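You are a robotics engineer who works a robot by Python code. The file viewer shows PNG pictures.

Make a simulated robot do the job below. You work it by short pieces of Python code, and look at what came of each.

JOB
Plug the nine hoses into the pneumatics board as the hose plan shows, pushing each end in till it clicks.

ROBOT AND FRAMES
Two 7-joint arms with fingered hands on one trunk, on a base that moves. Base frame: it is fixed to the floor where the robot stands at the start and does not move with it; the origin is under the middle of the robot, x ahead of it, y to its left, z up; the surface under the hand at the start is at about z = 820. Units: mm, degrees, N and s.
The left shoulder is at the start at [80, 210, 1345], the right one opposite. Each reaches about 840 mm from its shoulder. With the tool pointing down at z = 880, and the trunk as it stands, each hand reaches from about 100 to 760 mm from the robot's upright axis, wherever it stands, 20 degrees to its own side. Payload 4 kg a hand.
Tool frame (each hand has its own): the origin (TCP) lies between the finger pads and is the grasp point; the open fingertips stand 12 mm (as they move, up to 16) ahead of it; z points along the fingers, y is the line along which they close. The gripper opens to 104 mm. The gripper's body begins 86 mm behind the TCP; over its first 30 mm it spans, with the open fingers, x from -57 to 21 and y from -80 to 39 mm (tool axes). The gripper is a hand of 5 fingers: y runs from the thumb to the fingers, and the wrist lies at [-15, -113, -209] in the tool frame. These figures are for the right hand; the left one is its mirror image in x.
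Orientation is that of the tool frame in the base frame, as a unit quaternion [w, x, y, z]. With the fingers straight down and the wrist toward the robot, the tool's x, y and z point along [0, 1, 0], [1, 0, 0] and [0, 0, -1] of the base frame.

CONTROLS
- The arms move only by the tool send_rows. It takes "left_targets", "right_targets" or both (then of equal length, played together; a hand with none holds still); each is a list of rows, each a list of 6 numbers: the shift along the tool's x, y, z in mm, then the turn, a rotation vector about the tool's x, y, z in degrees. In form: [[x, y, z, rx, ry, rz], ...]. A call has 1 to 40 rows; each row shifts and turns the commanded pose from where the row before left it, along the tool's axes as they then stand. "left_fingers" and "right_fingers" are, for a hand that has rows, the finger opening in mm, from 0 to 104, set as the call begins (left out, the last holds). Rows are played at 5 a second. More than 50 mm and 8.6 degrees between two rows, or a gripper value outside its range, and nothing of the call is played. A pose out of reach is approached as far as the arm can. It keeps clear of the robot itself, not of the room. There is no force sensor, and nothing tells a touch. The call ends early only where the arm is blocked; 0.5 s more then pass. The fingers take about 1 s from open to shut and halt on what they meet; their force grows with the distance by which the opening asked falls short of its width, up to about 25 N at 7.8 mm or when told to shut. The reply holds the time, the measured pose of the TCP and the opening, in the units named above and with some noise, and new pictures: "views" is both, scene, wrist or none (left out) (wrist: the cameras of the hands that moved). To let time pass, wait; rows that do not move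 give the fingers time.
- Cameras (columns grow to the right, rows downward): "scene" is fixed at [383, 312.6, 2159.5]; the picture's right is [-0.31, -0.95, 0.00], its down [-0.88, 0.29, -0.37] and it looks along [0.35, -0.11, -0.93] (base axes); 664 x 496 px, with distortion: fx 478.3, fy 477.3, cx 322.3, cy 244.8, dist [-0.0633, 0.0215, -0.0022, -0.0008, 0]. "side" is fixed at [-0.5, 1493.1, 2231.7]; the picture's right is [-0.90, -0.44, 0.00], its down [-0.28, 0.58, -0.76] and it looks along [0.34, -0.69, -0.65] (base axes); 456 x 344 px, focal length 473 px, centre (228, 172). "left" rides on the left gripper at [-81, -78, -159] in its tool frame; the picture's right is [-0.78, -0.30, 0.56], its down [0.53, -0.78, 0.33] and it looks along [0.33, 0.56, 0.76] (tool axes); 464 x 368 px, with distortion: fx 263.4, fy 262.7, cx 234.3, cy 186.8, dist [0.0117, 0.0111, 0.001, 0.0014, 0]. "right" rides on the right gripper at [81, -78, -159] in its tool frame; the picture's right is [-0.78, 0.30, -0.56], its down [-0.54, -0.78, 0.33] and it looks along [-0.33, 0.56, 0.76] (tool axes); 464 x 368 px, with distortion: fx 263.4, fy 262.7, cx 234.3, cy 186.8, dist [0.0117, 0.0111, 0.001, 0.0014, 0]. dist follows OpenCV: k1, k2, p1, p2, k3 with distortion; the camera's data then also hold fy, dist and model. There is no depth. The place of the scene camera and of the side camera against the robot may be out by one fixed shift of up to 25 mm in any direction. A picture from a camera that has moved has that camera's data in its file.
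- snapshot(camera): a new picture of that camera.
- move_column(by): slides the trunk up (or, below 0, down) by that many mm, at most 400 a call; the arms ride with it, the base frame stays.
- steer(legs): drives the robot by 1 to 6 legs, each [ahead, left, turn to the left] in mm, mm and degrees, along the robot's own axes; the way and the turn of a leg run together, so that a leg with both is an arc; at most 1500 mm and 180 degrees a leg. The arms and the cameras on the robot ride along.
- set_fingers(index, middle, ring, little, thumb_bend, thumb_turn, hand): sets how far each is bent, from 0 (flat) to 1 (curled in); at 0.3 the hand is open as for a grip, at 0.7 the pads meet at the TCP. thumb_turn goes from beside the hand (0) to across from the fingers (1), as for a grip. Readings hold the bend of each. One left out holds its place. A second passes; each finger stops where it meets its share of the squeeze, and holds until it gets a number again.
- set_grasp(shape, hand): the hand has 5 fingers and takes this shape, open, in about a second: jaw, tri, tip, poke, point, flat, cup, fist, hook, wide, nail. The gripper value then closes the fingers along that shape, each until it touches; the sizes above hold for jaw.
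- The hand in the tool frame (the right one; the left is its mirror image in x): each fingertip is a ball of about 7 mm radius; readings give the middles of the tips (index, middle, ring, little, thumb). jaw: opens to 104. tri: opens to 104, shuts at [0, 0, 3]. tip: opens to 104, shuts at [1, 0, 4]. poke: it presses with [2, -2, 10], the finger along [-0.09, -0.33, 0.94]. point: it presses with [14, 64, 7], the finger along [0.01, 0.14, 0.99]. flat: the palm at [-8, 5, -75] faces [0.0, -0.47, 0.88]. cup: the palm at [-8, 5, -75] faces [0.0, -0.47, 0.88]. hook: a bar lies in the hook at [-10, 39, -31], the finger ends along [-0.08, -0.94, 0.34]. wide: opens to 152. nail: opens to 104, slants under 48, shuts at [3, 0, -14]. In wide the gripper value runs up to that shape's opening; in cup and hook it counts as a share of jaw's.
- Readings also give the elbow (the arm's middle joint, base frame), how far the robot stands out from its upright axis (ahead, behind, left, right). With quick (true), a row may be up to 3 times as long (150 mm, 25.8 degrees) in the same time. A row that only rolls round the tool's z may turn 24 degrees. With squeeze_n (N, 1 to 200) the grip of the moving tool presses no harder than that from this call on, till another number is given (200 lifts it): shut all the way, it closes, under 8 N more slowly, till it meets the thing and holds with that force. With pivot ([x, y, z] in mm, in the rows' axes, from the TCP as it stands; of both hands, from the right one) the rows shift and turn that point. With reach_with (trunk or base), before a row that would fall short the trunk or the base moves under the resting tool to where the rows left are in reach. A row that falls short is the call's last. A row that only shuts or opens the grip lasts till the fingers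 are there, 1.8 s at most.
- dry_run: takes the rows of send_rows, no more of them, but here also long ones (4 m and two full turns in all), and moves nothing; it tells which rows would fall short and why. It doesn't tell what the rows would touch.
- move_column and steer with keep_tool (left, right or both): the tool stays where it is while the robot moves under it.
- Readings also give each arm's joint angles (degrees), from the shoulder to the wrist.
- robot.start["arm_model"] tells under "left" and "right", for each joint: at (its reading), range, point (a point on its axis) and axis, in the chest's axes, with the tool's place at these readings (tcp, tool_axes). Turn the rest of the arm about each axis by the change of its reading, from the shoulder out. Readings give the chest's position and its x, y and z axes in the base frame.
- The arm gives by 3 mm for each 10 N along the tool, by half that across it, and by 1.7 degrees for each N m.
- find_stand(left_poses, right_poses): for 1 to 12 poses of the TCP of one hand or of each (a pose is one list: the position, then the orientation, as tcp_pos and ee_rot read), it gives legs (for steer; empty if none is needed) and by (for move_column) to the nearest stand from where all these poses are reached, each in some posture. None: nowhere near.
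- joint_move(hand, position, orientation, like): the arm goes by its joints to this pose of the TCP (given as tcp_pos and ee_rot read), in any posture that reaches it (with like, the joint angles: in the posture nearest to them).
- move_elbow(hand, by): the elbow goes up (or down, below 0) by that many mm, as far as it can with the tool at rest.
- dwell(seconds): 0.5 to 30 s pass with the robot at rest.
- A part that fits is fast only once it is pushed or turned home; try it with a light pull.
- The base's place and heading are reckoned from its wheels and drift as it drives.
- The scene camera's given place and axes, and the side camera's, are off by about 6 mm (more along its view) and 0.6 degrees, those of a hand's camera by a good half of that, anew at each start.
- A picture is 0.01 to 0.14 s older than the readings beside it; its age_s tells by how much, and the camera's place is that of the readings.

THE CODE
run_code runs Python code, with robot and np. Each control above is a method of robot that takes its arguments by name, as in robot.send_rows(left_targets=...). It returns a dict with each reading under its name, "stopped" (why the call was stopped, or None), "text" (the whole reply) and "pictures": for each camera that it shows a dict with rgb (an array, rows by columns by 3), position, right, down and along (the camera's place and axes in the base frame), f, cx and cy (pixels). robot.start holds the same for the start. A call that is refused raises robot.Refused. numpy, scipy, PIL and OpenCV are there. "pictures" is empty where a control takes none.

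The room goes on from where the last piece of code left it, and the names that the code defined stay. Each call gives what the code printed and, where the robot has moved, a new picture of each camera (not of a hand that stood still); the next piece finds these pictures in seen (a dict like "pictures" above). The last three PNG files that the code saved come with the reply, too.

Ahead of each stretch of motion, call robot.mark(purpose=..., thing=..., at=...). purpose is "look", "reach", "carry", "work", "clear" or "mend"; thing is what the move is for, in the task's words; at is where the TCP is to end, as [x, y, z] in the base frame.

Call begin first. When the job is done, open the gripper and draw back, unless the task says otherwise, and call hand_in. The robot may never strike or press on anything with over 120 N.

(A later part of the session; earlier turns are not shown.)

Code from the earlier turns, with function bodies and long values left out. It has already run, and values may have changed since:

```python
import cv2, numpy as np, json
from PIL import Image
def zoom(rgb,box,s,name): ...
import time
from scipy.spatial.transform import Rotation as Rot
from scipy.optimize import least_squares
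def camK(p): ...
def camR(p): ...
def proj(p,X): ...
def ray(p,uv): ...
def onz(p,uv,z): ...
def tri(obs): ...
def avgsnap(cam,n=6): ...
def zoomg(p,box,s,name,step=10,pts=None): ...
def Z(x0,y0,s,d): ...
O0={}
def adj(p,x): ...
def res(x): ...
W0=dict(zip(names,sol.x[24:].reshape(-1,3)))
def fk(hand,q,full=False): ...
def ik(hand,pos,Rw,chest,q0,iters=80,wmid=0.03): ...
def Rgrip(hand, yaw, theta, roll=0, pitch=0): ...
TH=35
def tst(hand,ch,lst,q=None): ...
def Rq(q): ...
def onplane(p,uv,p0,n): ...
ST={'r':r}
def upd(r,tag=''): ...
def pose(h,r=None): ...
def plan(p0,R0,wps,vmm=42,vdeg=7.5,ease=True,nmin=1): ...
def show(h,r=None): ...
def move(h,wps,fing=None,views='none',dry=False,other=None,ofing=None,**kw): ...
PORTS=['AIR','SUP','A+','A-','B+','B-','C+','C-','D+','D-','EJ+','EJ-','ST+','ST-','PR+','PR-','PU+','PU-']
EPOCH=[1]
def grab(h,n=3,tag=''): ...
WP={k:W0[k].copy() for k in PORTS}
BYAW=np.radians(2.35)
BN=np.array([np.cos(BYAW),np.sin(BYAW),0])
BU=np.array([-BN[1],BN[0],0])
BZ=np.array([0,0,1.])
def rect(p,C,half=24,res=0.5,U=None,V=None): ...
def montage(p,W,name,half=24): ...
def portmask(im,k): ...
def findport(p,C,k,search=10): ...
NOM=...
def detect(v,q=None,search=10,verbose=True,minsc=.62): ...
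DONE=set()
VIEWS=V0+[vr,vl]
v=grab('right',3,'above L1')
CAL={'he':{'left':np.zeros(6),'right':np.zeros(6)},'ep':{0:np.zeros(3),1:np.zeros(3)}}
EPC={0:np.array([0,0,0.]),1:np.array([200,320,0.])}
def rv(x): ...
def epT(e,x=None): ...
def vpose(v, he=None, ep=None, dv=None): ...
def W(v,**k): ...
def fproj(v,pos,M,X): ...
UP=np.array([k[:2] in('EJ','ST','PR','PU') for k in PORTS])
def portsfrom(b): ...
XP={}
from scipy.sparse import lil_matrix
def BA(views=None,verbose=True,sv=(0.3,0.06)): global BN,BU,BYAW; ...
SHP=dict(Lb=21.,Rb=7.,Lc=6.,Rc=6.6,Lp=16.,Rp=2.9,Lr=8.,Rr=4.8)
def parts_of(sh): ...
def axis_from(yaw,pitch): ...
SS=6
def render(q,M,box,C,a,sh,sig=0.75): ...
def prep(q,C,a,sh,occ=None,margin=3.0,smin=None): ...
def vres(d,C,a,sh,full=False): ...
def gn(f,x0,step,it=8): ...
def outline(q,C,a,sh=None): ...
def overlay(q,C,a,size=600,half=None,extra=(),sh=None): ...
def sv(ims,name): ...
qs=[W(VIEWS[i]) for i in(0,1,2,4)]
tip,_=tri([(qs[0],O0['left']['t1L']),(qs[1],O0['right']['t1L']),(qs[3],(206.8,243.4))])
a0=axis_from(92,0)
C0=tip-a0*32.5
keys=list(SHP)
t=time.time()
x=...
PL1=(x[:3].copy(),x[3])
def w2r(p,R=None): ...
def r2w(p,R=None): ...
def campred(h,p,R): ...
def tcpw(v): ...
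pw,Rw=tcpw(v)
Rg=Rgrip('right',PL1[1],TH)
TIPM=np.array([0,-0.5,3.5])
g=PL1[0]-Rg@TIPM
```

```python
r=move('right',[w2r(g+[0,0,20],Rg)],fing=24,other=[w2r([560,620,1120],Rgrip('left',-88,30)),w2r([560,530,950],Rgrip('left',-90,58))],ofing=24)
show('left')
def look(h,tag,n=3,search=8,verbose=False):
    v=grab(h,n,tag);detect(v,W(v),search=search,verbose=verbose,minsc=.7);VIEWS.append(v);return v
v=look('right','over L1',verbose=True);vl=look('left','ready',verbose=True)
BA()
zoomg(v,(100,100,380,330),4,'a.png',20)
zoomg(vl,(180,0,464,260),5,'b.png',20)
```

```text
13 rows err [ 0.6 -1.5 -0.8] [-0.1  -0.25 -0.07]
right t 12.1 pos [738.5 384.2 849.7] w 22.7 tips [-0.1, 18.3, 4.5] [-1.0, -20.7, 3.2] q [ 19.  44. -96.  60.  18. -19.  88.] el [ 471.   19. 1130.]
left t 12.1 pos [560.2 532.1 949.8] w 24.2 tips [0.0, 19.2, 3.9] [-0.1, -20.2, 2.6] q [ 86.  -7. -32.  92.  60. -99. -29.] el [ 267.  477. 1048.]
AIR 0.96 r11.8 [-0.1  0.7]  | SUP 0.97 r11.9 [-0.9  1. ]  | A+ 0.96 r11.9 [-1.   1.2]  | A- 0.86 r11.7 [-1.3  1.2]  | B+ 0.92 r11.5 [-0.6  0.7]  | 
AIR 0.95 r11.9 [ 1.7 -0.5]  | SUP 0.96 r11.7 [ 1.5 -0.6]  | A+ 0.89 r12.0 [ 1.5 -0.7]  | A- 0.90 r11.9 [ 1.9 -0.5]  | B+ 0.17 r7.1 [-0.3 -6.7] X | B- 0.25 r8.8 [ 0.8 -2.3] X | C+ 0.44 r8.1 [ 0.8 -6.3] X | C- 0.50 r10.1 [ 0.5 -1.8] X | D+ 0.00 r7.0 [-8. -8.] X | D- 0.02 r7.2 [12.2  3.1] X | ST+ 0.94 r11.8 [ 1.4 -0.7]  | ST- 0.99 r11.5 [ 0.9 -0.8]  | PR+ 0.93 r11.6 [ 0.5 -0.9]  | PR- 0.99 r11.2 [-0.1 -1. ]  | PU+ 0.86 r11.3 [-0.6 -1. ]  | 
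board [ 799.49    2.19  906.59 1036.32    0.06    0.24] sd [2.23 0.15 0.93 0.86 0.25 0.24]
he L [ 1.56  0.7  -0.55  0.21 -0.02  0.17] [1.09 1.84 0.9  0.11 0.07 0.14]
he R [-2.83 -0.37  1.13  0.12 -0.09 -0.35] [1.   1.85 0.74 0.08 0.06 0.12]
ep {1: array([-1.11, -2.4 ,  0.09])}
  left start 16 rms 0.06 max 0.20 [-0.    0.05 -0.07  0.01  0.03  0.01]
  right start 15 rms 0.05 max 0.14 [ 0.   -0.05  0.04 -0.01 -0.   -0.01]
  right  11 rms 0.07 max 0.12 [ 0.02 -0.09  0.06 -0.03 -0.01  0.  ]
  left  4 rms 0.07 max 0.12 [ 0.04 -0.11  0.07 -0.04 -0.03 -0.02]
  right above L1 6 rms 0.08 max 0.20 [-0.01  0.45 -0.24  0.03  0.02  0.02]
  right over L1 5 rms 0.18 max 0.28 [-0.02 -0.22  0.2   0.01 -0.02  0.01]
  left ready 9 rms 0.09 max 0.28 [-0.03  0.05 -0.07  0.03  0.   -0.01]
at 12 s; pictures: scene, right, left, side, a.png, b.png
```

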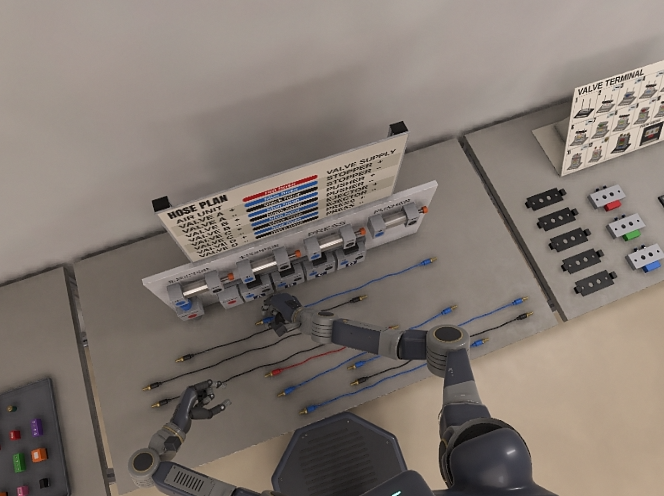

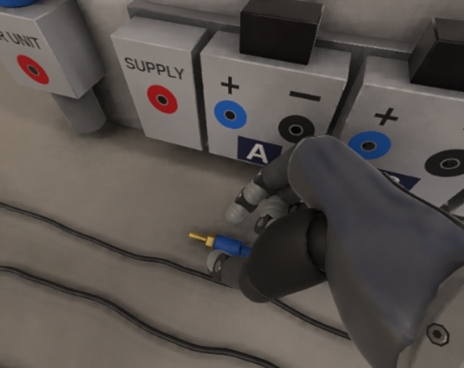

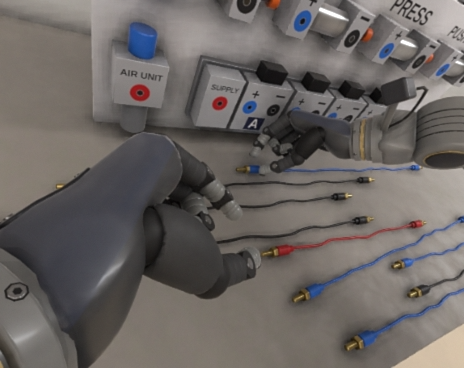

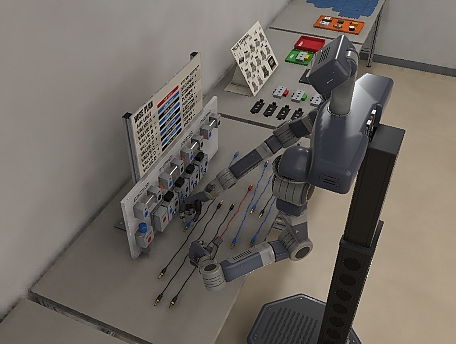

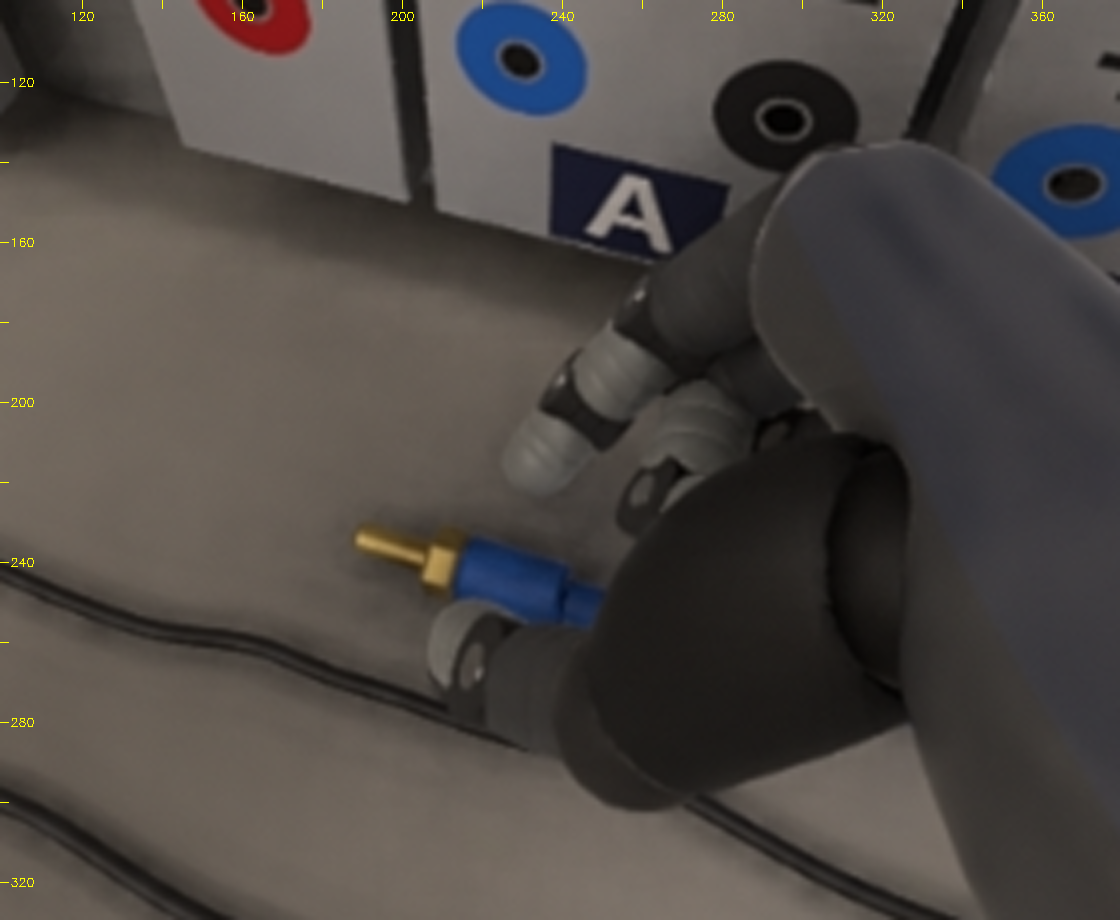

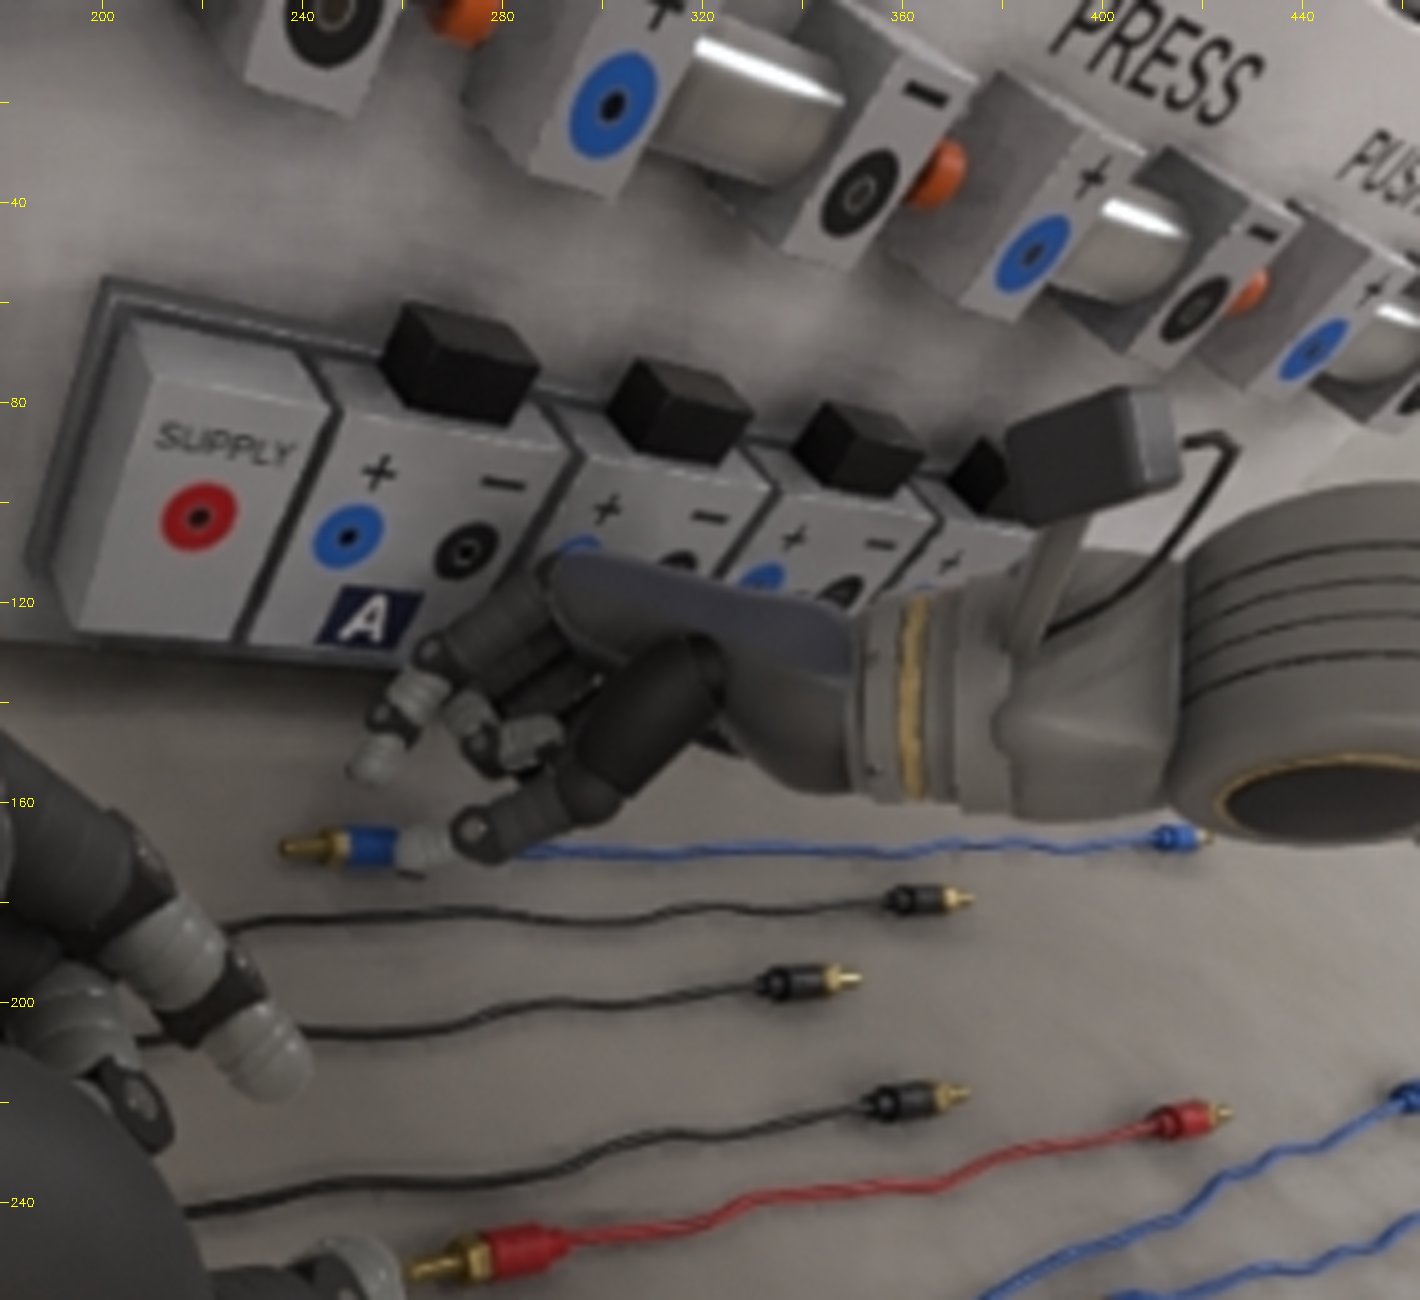

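```python
HP=np.array([(222,212),(236,188),(262,160),(296,133),(332,131),(464,224),(464,368),(350,368),(322,287),(262,312),(207,288),(203,258),(214,246),(248,246),(250,228)],float)
def selfmask(h):
    m=np.zeros((368,464),np.uint8);P=HP.copy()
    if h=='left': P[:,0]=463-P[:,0]
    cv2.fillPoly(m,[P.astype(np.int32)],1);return m>0
SM={h:selfmask(h) for h in('left','right')}
def detect(v,q=None,search=10,verbose=True,minsc=.62):
    q=q or v; v['obs']={};th=np.linspace(0,2*np.pi,16)
    for k in PORTS:
        if k in DONE: continue
        o=findport(q,WP[k],k,search)
        if o is None: continue
        C=WP[k]-o[3][0]*BU-o[3][1]*BZ
        uv=np.round(proj(q,C+12.5*(np.outer(np.cos(th),BU)+np.outer(np.sin(th),BZ)))).astype(int)
        if (uv<0).any() or (uv[:,0]>463).any() or (uv[:,1]>367).any() or SM[v['hand']][uv[:,1],uv[:,0]].any(): continue
        ok=o[1]>minsc and 10<o[2]<12.4
        if verbose: print(k,'%.2f r%.1f'%(o[1],o[2]),np.round(o[3],1),'' if ok else 'X',end=' | ')
        if ok: v['obs'][k]=o[0]
    if verbose: print()
for vv in VIEWS[4:]: detect(vv,W(vv),search=5,minsc=.75)
BA(verbose=False)
def fingermask(q,h,p,R,tips,grow=1.5):
    m=np.zeros(q['rgb'].shape[:2],np.uint8);s=1 if h=='right' else -1
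    chains=[[(tips[4],8.3),(tips[4]+[0,-2,-20],10.5),(tips[4]+[-2*s,-8,-48],12)],[(tips[0],7.2),(tips[0]+[0,2,-18],8.5),(tips[0]+[2*s,12,-42],9.5)]]
    for ch in chains:
        for (A,ra),(B,rb) in zip(ch[:-1],ch[1:]):
            for t_ in np.linspace(0,1,8):
                X=p+R@(A+(B-A)*t_);uv=proj(q,X)[0];z=(X-q['position'])@q['along']
                cv2.circle(m,tuple(int(u) for u in np.round(uv*16)),int(16*((ra+(rb-ra)*t_)*q['f']/z+grow)),1,-1,8,4)
    return m>0
def fitplug(views,C,yaw,pitch=0,holder=None,prior=None,reps=2,sh=None,smin=None,name='a.png',verbose=True):
    sh=sh or SHP;qs=[W(v) for v in views];occ=[]
    for v,q in zip(views,qs):
        o=np.zeros(q['rgb'].shape[:2],bool)
        for hv in (holder or []):
            if hv is v or (hv.get('t')==v.get('t')): o|=fingermask(q,hv['hand'],*tcpw(hv),hv['tips'])
        occ.append(o)
    x=np.r_[C,yaw,pitch].astype(float)
    for rep in range(reps):
        ds=[prep(q,x[:3],axis_from(*x[3:5]),sh,o,margin=3.5 if rep==0 else 3,smin=smin) for q,o in zip(qs,occ)]
        def f(x): return np.concatenate([vres(d,x[:3],axis_from(*x[3:5]),sh)/20 for d in ds]+([prior(x)] if prior else []))
        x,r0,sd=gn(f,x,[.25]*3+[1,1])
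    if verbose: print('plug',np.round(x,2),'sd',np.round(sd,2),'rms',round(r0.std()*20,1))
    if name: sv([overlay(q,x[:3],axis_from(*x[3:5]),min(600,1400//len(qs)),sh=sh) for q in qs],name)
    return x
for i,vv in enumerate(VIEWS): vv['t']=[0,0,1,1,2,3,3][i]
x=fitplug([VIEWS[i] for i in(0,1,4,5,6)],PL1[0],PL1[1],holder=[VIEWS[4],VIEWS[5]])
pw,Rw=tcpw(v);print(pw,r2w(v['tcp']),np.degrees(Rot.from_matrix(Rw@r2w(v['tcp'],v['R'])[1].T).as_rotvec()))
sv([overlay(W(vv),x[:3],axis_from(*x[3:5]),700,extra=pw+v['tips']@Rw.T,half=hh) for vv,hh in((v,55),(vl,35))],'b.png')
```

```text
AIR 0.91 r11.9 [-0.4  0.3]  | SUP 0.93 r11.9 [-0. -0.]  | A+ 0.94 r11.8 [ 0.1 -0.1]  | EJ+ 0.96 r11.8 [ 0.1 -0. ]  | EJ- 0.99 r11.8 [ 0.1 -0. ]  | ST+ 0.96 r11.9 [ 0. -0.]  | ST- 0.99 r11.9 [ 0. -0.]  | 
AIR 0.95 r11.9 [ 0.3 -0.2]  | SUP 0.96 r11.9 [-0. -0.]  | A+ 0.96 r11.9 [-0.1  0.2]  | 
AIR 0.94 r11.9 [0. 0.]  | SUP 0.96 r11.7 [-0.1 -0.1]  | A+ 0.88 r12.0 [ 0. -0.]  | A- 0.94 r11.8 [0.7 0.2]  | B+ 0.17 r7.1 [-1.8 -5.9] X | B- 0.27 r9.3 [-0.3 -0.7] X | C+ 0.44 r8.2 [-0.1 -5.3] X | C- 0.50 r10.4 [-0.2 -0.5] X | D+ 0.00 r7.0 [-5. -5.] X | D- 0.00 r7.2 [8.8 2.4] X | ST+ 0.94 r11.9 [-0.  -0.1]  | ST- 0.99 r11.6 [-0.2 -0. ]  | PR+ 0.92 r11.7 [-0.1 -0. ]  | PR- 0.99 r11.3 [-0.2 -0. ]  | PU+ 0.85 r11.4 [-0.1  0. ]  | 
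plug [736.19 386.06 828.63  93.95   1.49] sd [0.09 0.06 0.11 0.23 0.39] rms 7.9
[736.69987131 383.89648548 850.04843044] [737.14654846 382.59539861 849.7       ] [0.03569609 0.12498041 0.05639156]
at 12 s; pictures: a.png, b.png
```

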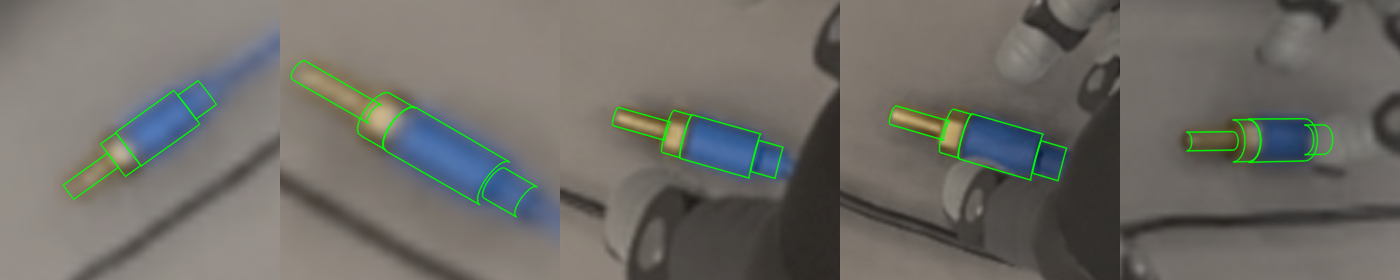

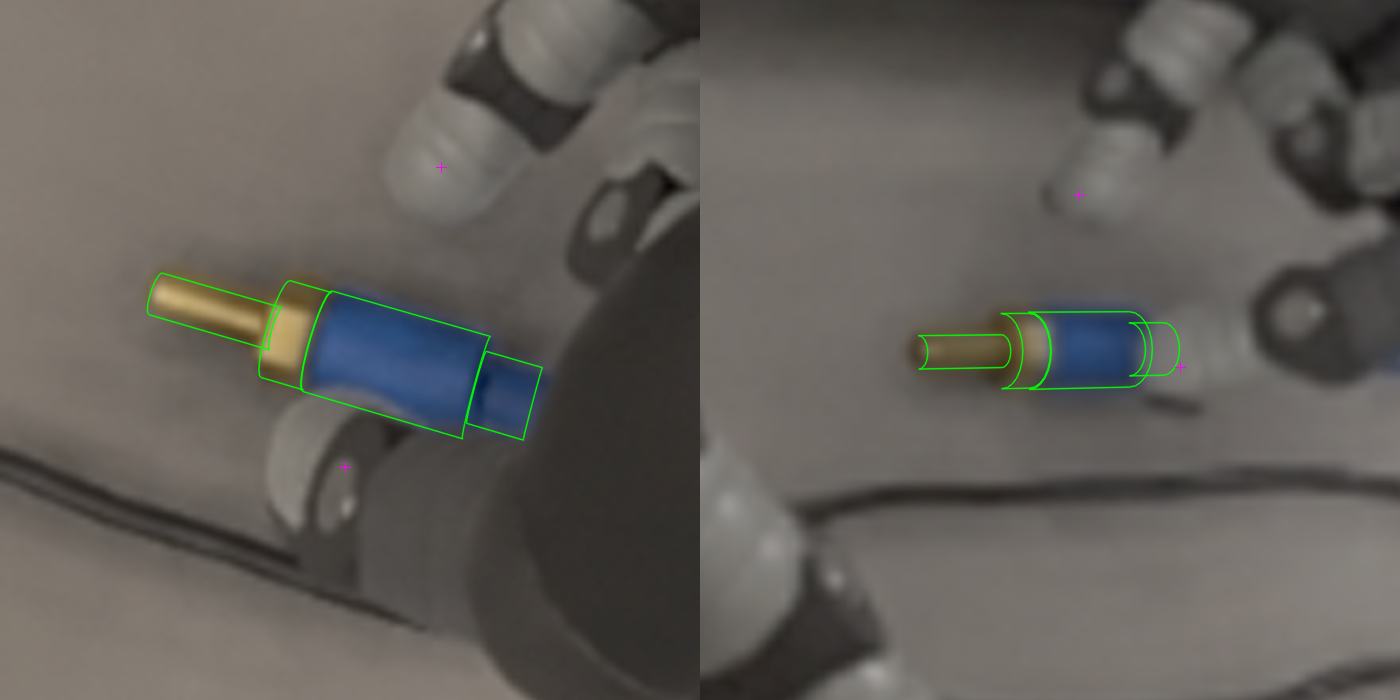

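```python
CUR={}
def grab(h,n=3,tag=''):
    ps=[robot.snapshot(camera=h)['pictures'][h] for i in range(n)]
    p=dict(ps[-1]); p['rgb']=np.mean([q['rgb'].astype(float) for q in ps],0).round().astype(np.uint8)
    p['tcp'],p['R']=pose(h);p['hand']=h;p['ep']=EPOCH[0];p['tag']=tag;p['obs']={};p['tips']=np.array(ST['r'][h+'_fingertips']);p['t']=ST['r']['t'];CUR[h]=p
    return p
v['t']=vl['t']=ST['r']['t'];CUR={'right':v,'left':vl}
def now(h):
    if h in CUR and CUR[h]['t']==ST['r']['t']: return tcpw(CUR[h])
    return r2w(*pose(h))
def mv(h,wps,fing=None,dry=False,other=None,ofing=None,hold=0,quiet=False,**kw):
    pk={k:kw.pop(k) for k in('vmm','vdeg','ease','nmin') if k in kw}
    rows=plan(*now(h),wps,**pk); a={};o='left' if h=='right' else 'right'
    if other is not None:
        ro=plan(*now(o),other,**{**pk,'nmin':len(rows)})
        if len(ro)>len(rows): rows=plan(*now(h),wps,**{**pk,'nmin':len(ro)})
        a[o+'_targets']=ro+[[0]*6]*hold
        if ofing is not None: a[o+'_fingers']=ofing
    a[h+'_targets']=rows+[[0]*6]*hold
    if dry:
        d=robot.dry_run(**{k:v for k,v in a.items() if k.endswith('targets')}); print(len(rows),'rows:',d['text'].split('\n')[0][:600]); return d
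    if fing is not None: a[h+'_fingers']=fing
    r=upd(robot.send_rows(views='none',**a,**kw),'move '+h)
    p,R=now(h); print(len(rows),'rows err',np.round(p-wps[-1][0],1),np.round(np.degrees(Rot.from_matrix(R@wps[-1][1].T).as_rotvec()),2))
    if not quiet: show(h)
    return r
def fingers(h,w,**kw):
    r=upd(robot.send_rows(**{h+'_targets':[[0]*6],h+'_fingers':w},views='none',**kw),'fingers');show(h);return r
Rg=Rgrip('right',93,TH);C=x[:3].copy();C[2]=828.3
g=C-Rg@np.array([0,-0.7,3.7])
r=mv('right',[(g,Rg)],vmm=10)
v=look('right','at L1',2);print(tcpw(v)[0]-g,ST['r']['right_fingertips'],ST['r']['right_bend'])
zoomg(v,(160,170,300,300),8,'a.png',20)
vl=look('left','ready2',2)
zoomg(vl,(220,120,320,200),12,'b.png',20)
```

```text
2 rows err [-0.9 -0.8  0.8] [-0.03  0.05 -0.07]
right t 13.6 pos [737.5 384.8 832.1] w 24.5 tips [-0.1, 18.3, 4.5] [0.3, -19.7, 3.1] q [ 17.  43. -96.  55.  19. -15.  87.] el [ 467.   28. 1127.]
[-0.4991617  -0.84404955  0.23484398] [[-0.1, 18.3, 4.5], [-8.3, -3.8, -46.9], [-24.2, -6.9, -55.6], [-35.9, -8.6, -62.4], [0.3, -19.7, 3.1]] [0.61, 0.93, 0.95, 0.96, 0.6, 1.0]
at 14 s; pictures: scene, right, side, a.png, b.png
```

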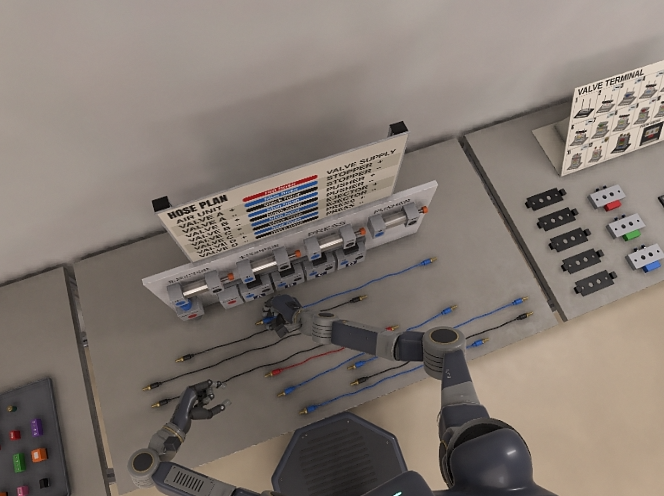

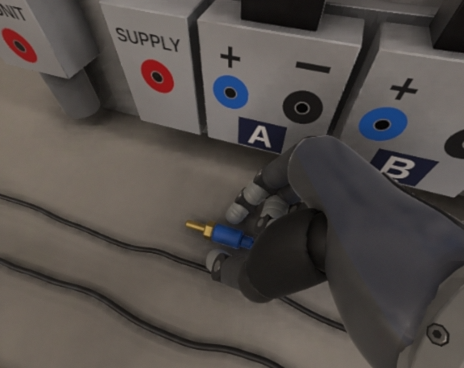

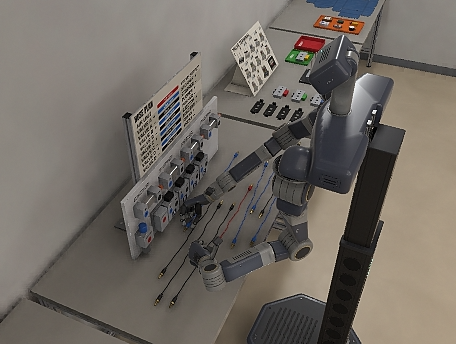

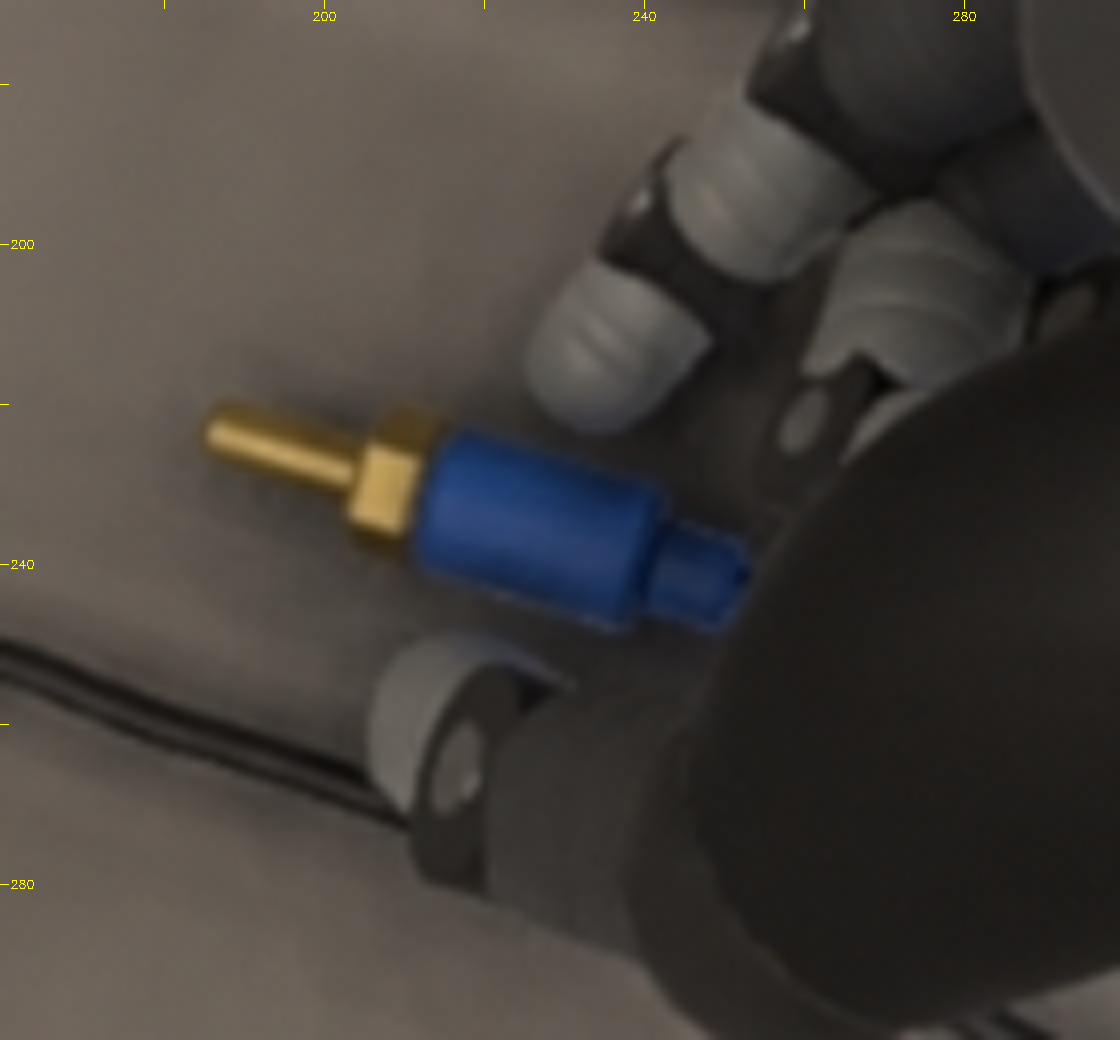

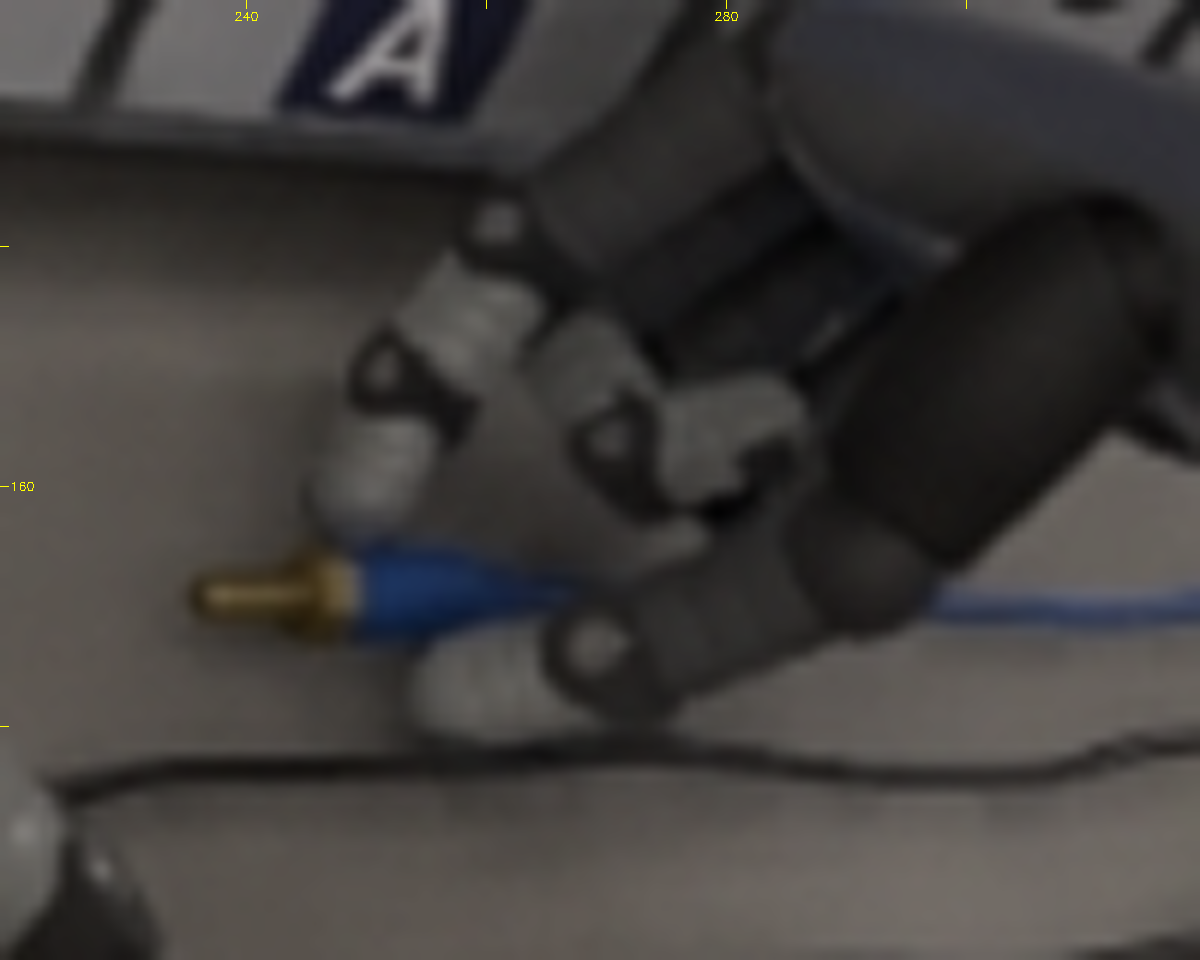

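```python
X,e=tri([(W(v),(233.0,215.1)),(W(vl),(249.9,160.3))]);pw,Rw=tcpw(v);print('index',X,e,Rw.T@(X-pw))
X,e=tri([(W(v),(217.3,260.3)),(W(vl),(259.0,176.6))]);print('thumb',X,e,Rw.T@(X-pw))
x=fitplug([v,vl],x[:3],93,holder=[v],smin=-9)
print(Rw.T@(x[:3]-pw))
x1=fitplug([v],x[:3],93,holder=[v],name='b.png')
```

```text
index [751.9023293  386.34987083 833.11496303] [array([-0. , -0.9]), array([0.1, 0.4])] [ 2.85816604 15.5514996   0.10258214]
thumb [715.06007368 383.74791475 833.67802567] [array([-0.1, -0.7]), array([0.1, 0.2])] [  2.63658757 -21.3766684   -0.73427232]
plug [735.36 385.2  829.08  90.79  -4.17] sd [0.13 0.08 0.23 0.34 0.59] rms 8.9
[ 0.32125142 -1.02480791  3.25317538]
plug [735.76 385.42 828.13  90.6   -4.73] sd [0.17 0.1  0.3  0.35 0.56] rms 9.1
at 14 s; pictures: a.png, b.png
```

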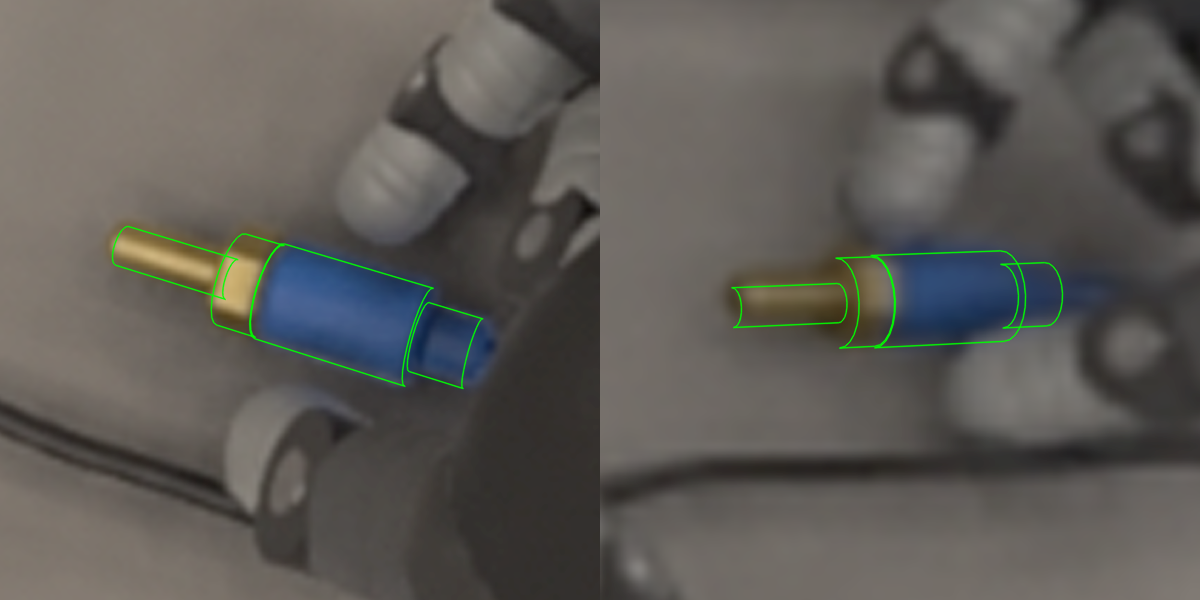

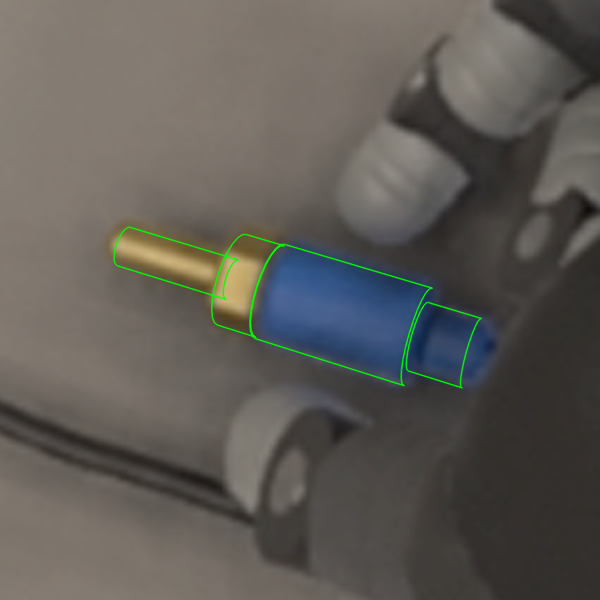

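```python
print('pin',tri([(W(v),(186.0,223.6)),(W(vl),(236.8,169.3))]))
print('collar',tri([(W(v),(208.3,230.0)),(W(vl),(246.5,169.3))]))
def chroma(rgb):
    f=rgb.astype(float);return (f[...,0]-f[...,2])/(f[...,0]+f[...,2]+6)
def cz(v,box,s):
    c=chroma(v['rgb']);im=cv2.applyColorMap(np.clip(128+c*200,0,255).astype(np.uint8),cv2.COLORMAP_JET)[...,::-1]
    return zoomg(np.ascontiguousarray(im),box,s,None,10)
sv([cz(v,(175,205,265,265),8),cz(vl,(228,155,273,185),16)],'a.png')
sv([zoomg(v,(175,205,265,265),8,None),zoomg(vl,(228,155,273,185),16,None)],'b.png')
BA()
```

```text
pin (array([733.63769907, 417.02440581, 830.04677983]), [array([-0. , -0.3]), array([0.1, 0.1])])
collar (array([734.19008345, 398.99717037, 830.54070613]), [array([0. , 0.2]), array([-0. , -0.1])])
board [ 800.17    2.22  905.87 1035.91    0.02    0.17] sd [2.17 0.13 0.82 0.75 0.22 0.2 ]
he L [ 1.65  0.52 -0.81  0.21 -0.    0.13] [0.93 1.81 0.81 0.1  0.05 0.11]
he R [-2.99 -0.18  0.84  0.13 -0.11 -0.39] [0.89 1.83 0.69 0.07 0.06 0.11]
ep {1: array([-1.06, -2.01,  0.12])}
  right start 15 rms 0.04 max 0.12 [ 0.   -0.04  0.06  0.   -0.01 -0.01]
  right  11 rms 0.07 max 0.14 [ 0.04 -0.09  0.09 -0.02 -0.02 -0.01]
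  left  4 rms 0.08 max 0.13 [ 0.06 -0.12  0.08 -0.05 -0.04 -0.02]
  right above L1 7 rms 0.09 max 0.25 [-0.01  0.43 -0.54  0.03  0.03  0.01]
  right over L1 3 rms 0.07 max 0.10 [-0.01 -0.2  -0.1  -0.04  0.01  0.  ]
  left ready 9 rms 0.06 max 0.17 [-0.02  0.   -0.1   0.02  0.01 -0.01]
  right at L1 5 rms 0.08 max 0.13 [-0.02  0.01  0.58  0.02 -0.04  0.04]
  left ready2 14 rms 0.05 max 0.15 [-0.03  0.04  0.01  0.02 -0.   -0.01]
at 14 s; pictures: a.png, b.png
```

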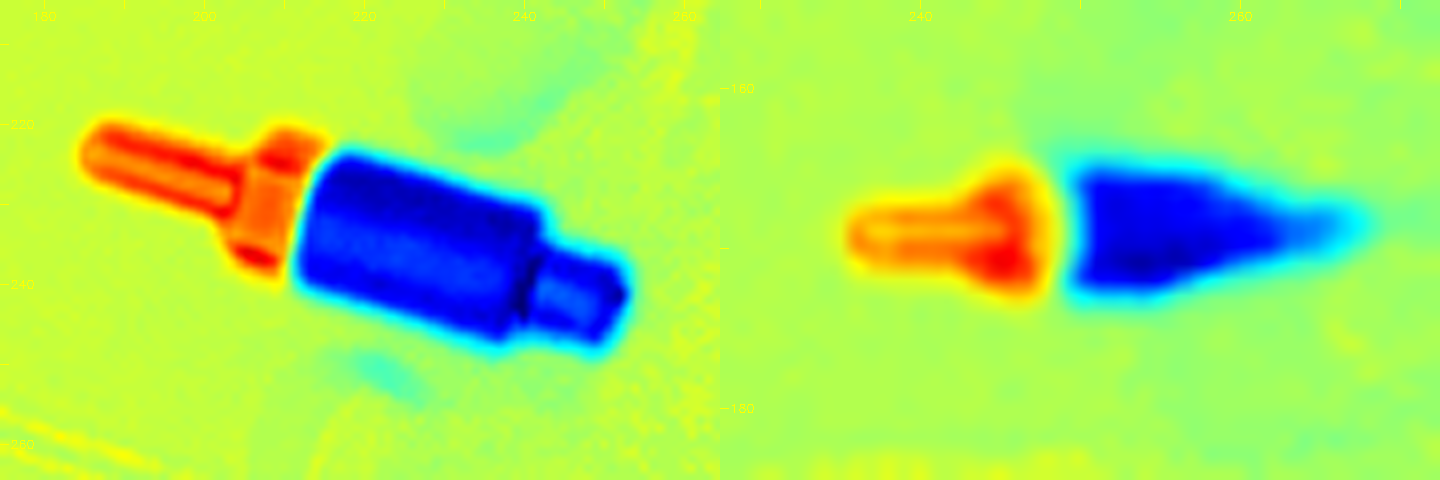

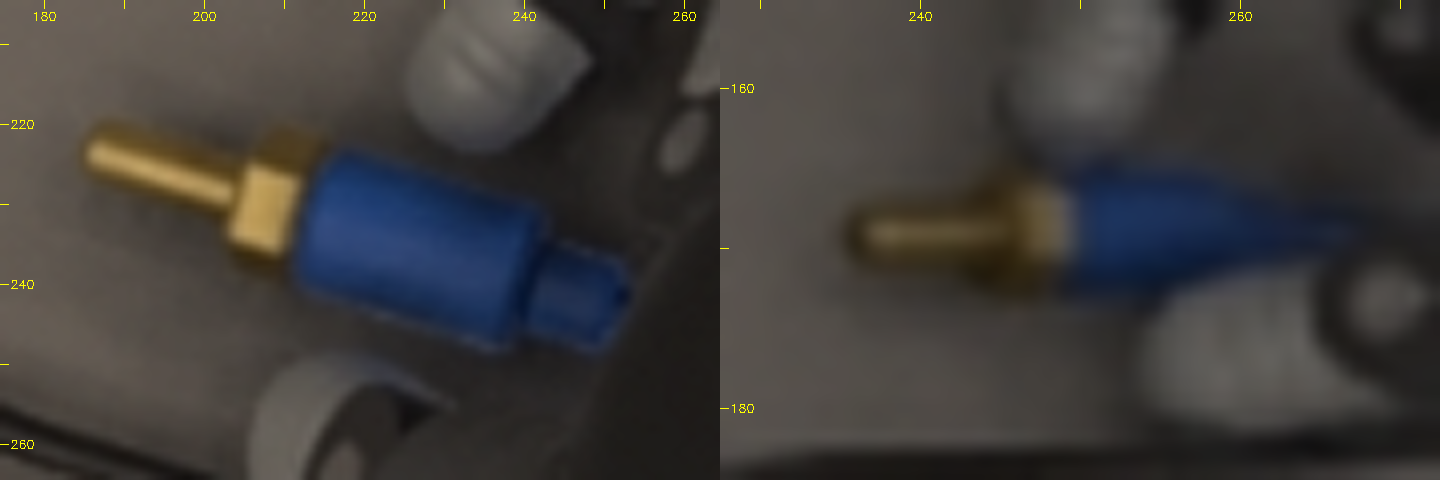

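```python
def prep(q,C,a,sh,occ=None,margin=3.0,smin=None,black=False):
    M=camR(q);P=parts_of(sh);uv=proj(q,[C+a*P[0][0],C+a*P[3][1]]);sc=q['f']/((C-q['position'])@M[2]);pad=int(9*sc*1.4+margin+4)
    H,Wd=q['rgb'].shape[:2]
    box=(max(int(uv[:,0].min())-pad,0),max(int(uv[:,1].min())-pad,0),min(int(uv[:,0].max())+pad,Wd),min(int(uv[:,1].max())+pad,H))
    cov=render(q,M,box,C,a,sh).sum(0)
    mask=cv2.distanceTransform((cov<.5).astype(np.uint8),cv2.DIST_L2,5)<margin
    yy,xx=np.mgrid[box[1]:box[3],box[0]:box[2]]
    u0=proj(q,C+a*(P[0][0]+2 if smin is None else smin))[0];d=uv[1]-uv[0];d/=np.linalg.norm(d)
    mask&=((xx-u0[0])*d[0]+(yy-u0[1])*d[1])>0
    if occ is not None: mask&=~occ[box[1]:box[3],box[0]:box[2]]
    rgb=q['rgb'][box[1]:box[3],box[0]:box[2]].astype(float)
    ch=[(rgb[...,0]-rgb[...,2])/(rgb[...,0]+rgb[...,2]+6),(rgb[...,0]-rgb[...,1])/(rgb[...,0]+rgb[...,1]+6)]
    return dict(q=q,M=M,box=box,mask=mask,I=np.stack(ch,-1))
def render(q,M,box,C,a,sh,sig=0.8):
    x0,y0,x1,y1=box;H,Wd=(y1-y0)*SS,(x1-x0)*SS
    w=q['position']-C; e1=w-a*(w@a);e1/=np.linalg.norm(e1);e2=np.cross(a,e1)
    lab=np.zeros((H,Wd),np.uint8);P=parts_of(sh)
    order=sorted(range(4),key=lambda i:-max(P[i][0]-w@a,w@a-P[i][1],0))
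    th=np.linspace(0,2*np.pi,24,endpoint=False);ring=np.outer(np.cos(th),e1)+np.outer(np.sin(th),e2)
    for i in order:
        s0,s1,rad=P[i]
        X=np.vstack([C+s0*a+rad*ring,C+s1*a+rad*ring]) if i!=3 else np.vstack([C+s0*a+rad*ring,C+(s1-1)*a+rad*ring,C+s1*a+(rad-1)*ring])
        px=np.round(((fproj(q,q['position'],M,X)-[x0,y0]+.5)*SS-.5)*16).astype(np.int32)
        cv2.fillConvexPoly(lab,cv2.convexHull(px),1+i//2,8,4)
    return np.array([cv2.GaussianBlur(cv2.resize((lab==j).astype(np.float32),(x1-x0,y1-y0),interpolation=cv2.INTER_AREA),(0,0),sig) for j in(1,2)])
def vres(d,C,a,sh):
    B=render(d['q'],d['M'],d['box'],C,a,sh)
    Am=np.c_[B[:,d['mask']].T,np.ones(d['mask'].sum())];y=d['I'][d['mask']]
    c=np.linalg.solve(Am.T@Am+1e-4*np.eye(3),Am.T@y)
    return (Am@c-y).ravel()*200
x=np.r_[735,385.3,829.5,92.5,0,[SHP[k] for k in keys]]
vs=[VIEWS[i] for i in(4,5,7,8)];qs=[W(u) for u in vs]
occ=[fingermask(q,'right',*tcpw(hv),hv['tips']) for q,hv in zip(qs,[VIEWS[4],VIEWS[5],VIEWS[7],VIEWS[7]])]
for rep in range(2):
    ds=[prep(q,x[:3],axis_from(*x[3:5]),dict(zip(keys,x[5:])),o) for q,o in zip(qs,occ)]
    def f(x): return np.concatenate([vres(d,x[:3],axis_from(*x[3:5]),dict(zip(keys,x[5:])))/20 for d in ds]+[(x[5:]-[SHP[k] for k in keys])/1.0])
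    x,r0,sd=gn(f,x,[.25]*3+[1,1]+[.25]*8)
    print(np.round(x,2),np.round(sd[:5],2),r0.std()*20)
SHP.update(dict(zip(keys,x[5:])))
print(fitplug([v,vl],x[:3],93,holder=[v],name='a.png'));fitplug([v],x[:3],93,holder=[v],name=None)
p0,R0=now('right')
r=mv('right',[(p0+[-0.5,0,-3],R0)])
v2=look('right','at L1 b',2)
def pnp(v,q=None):
    q=q or W(v);X=np.array([WP[k] for k in v['obs']]);ob=np.array(list(v['obs'].values()));M=camR(q)
    s=least_squares(lambda d:(fproj(q,q['position']+d,M,X)-ob).ravel(),np.zeros(3));return q['position']+s.x
print(now('right')[0]-p0,pnp(v2)-pnp(v),ST['r']['right_bend'])
```

```text
[737.33 385.82 827.47  92.48  -0.79  20.41   6.45   6.67   6.74  16.38   3.32   7.28   3.93] [0.09 0.07 0.19 0.32 0.64] 8.31339989998
[737.27 385.79 827.69  92.49  -0.76  20.4    6.47   6.64   6.82  16.39   3.38   7.09   3.9 ] [0.08 0.06 0.17 0.34 0.7 ] 8.051297328540185
plug [737.45 385.8  827.59  92.68  -0.53] sd [0.09 0.06 0.17 0.27 0.5 ] rms 8.3
[737.44978141 385.80266186 827.59348657  92.68203707  -0.52505068]
plug [736.85 385.43 828.93  92.25  -1.34] sd [0.25 0.15 0.54 0.29 0.54] rms 8.4
1 rows err [-1.   0.1  0.1] [0.08 0.17 0.16]
right t 14.3 pos [736.4 385.  829.3] w 22.9 tips [1.1, 9.5, 1.8] [3.7, -14.9, 2.0] q [ 17.  43. -96.  54.  19. -14.  87.] el [ 469.   30. 1128.]
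[-2.12699427 -0.60538527 -3.00894794] [-0.25954463 -1.04962536 -1.74424409] [0.7, 0.95, 0.97, 0.98, 0.61, 1.0]
at 14 s; pictures: scene, side, a.png
```

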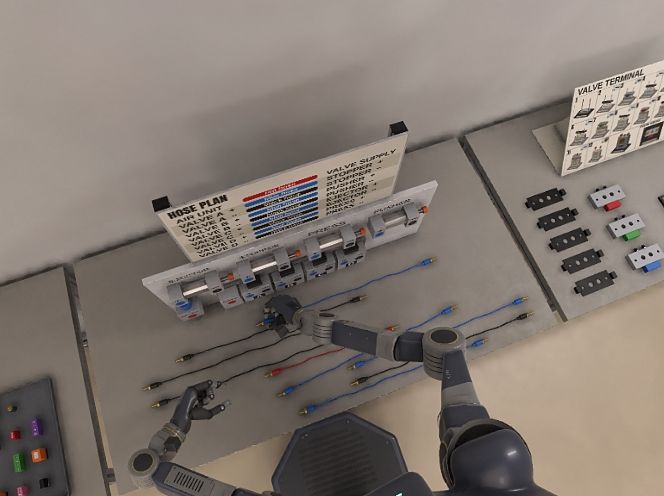

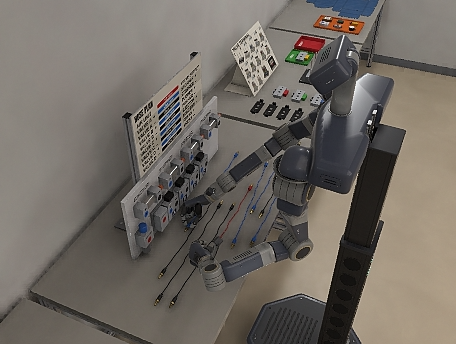

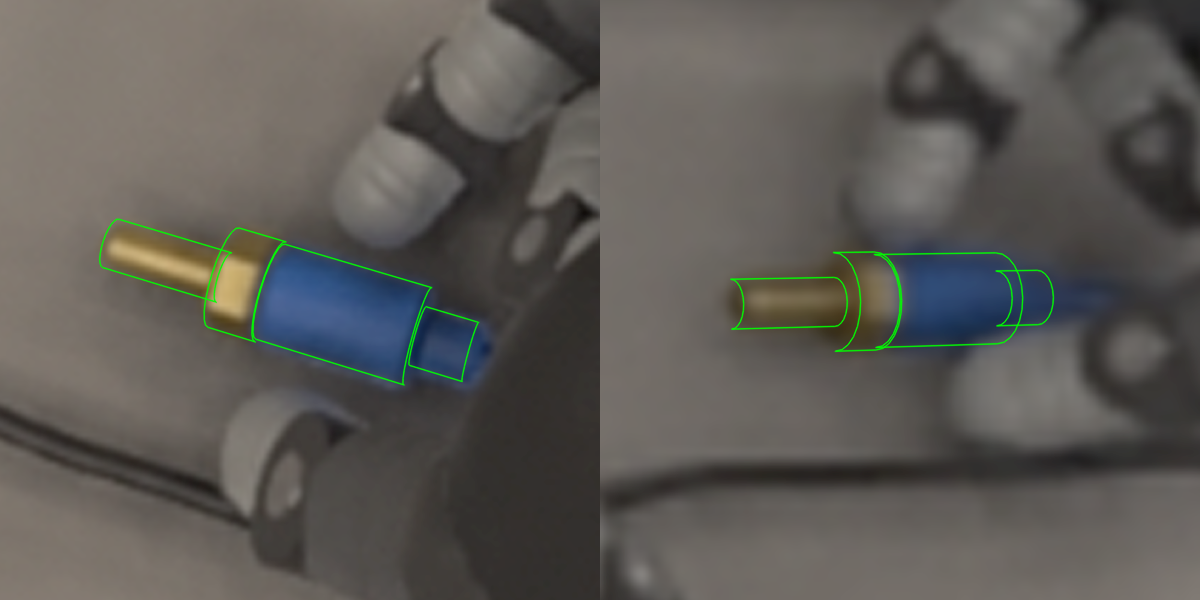

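```python
print(ST['r']['text'])
vl2=look('left','ready3',2)
pw,Rw=tcpw(v2)
zoomg(v2,(160,170,300,300),8,'a.png',20,proj(W(v2),pw+v2['tips']@Rw.T))
zoomg(vl2,(220,120,320,200),12,'b.png',20,proj(W(vl2),pw+v2['tips']@Rw.T))
x=fitplug([v2,vl2],x[:3],93,holder=[v2],name='c.png');print(Rw.T@(x[:3]-pw))
```

```text
t: 14.3
left_tcp_pos: [559.0, 531.6, 951.0]
left_ee_rot: [0.34, 0.62, 0.618, -0.343]
left_gripper_width: 24.2
left_shape: tip
left_bend: [0.6, 0.93, 0.95, 0.96, 0.61, 1.0]
left_fingertips: [[0.0, 19.2, 3.9], [9.3, -4.5, -47.0], [25.0, -7.3, -54.9], [36.2, -7.8, -60.9], [-0.1, -20.2, 2.6]]
left_joint angles: [85.7, -6.8, -32.2, 92.3, 60.1, -99.1, -28.9]
left_elbow: [265.4, 474.0, 1052.5]
right_tcp_pos: [736.4, 385.0, 829.3]
right_ee_rot: [-0.219, 0.656, 0.692, 0.206]
right_gripper_width: 22.9
right_shape: tip
right_bend: [0.7, 0.95, 0.97, 0.98, 0.61, 1.0]
right_fingertips: [[1.1, 9.5, 1.8], [-9.4, -4.3, -49.9], [-24.5, -7.1, -58.2], [-36.1, -7.4, -65.8], [3.7, -14.9, 2.0]]
right_joint angles: [16.7, 43.0, -95.9, 54.4, 18.9, -14.5, 87.1]
right_elbow: [469.2, 30.0, 1128.5]
right joints allow a turn about the tool's z of: [100.0, -60.0]
trunk travel left (down, up): [-720.0, 120.0]
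robot x, y, heading: [199.1, 317.7, -0.5]
stands out: [582.0, 270.0, 457.0, 357.0]
chest position: [200.9, 318.7, 1344.5]
chest axes: [[1.0, -0.0062, -0.0007], [0.0062, 1.0, 0.0], [0.0007, -0.0001, 1.0]]
plug [731.91 385.3  827.47  92.37  -1.83] sd [0.2  0.13 0.41 0.42 0.68] rms 6.7
[ 0.72511907 -2.59458875  2.62518297]
at 14 s; pictures: a.png, b.png, c.png
```

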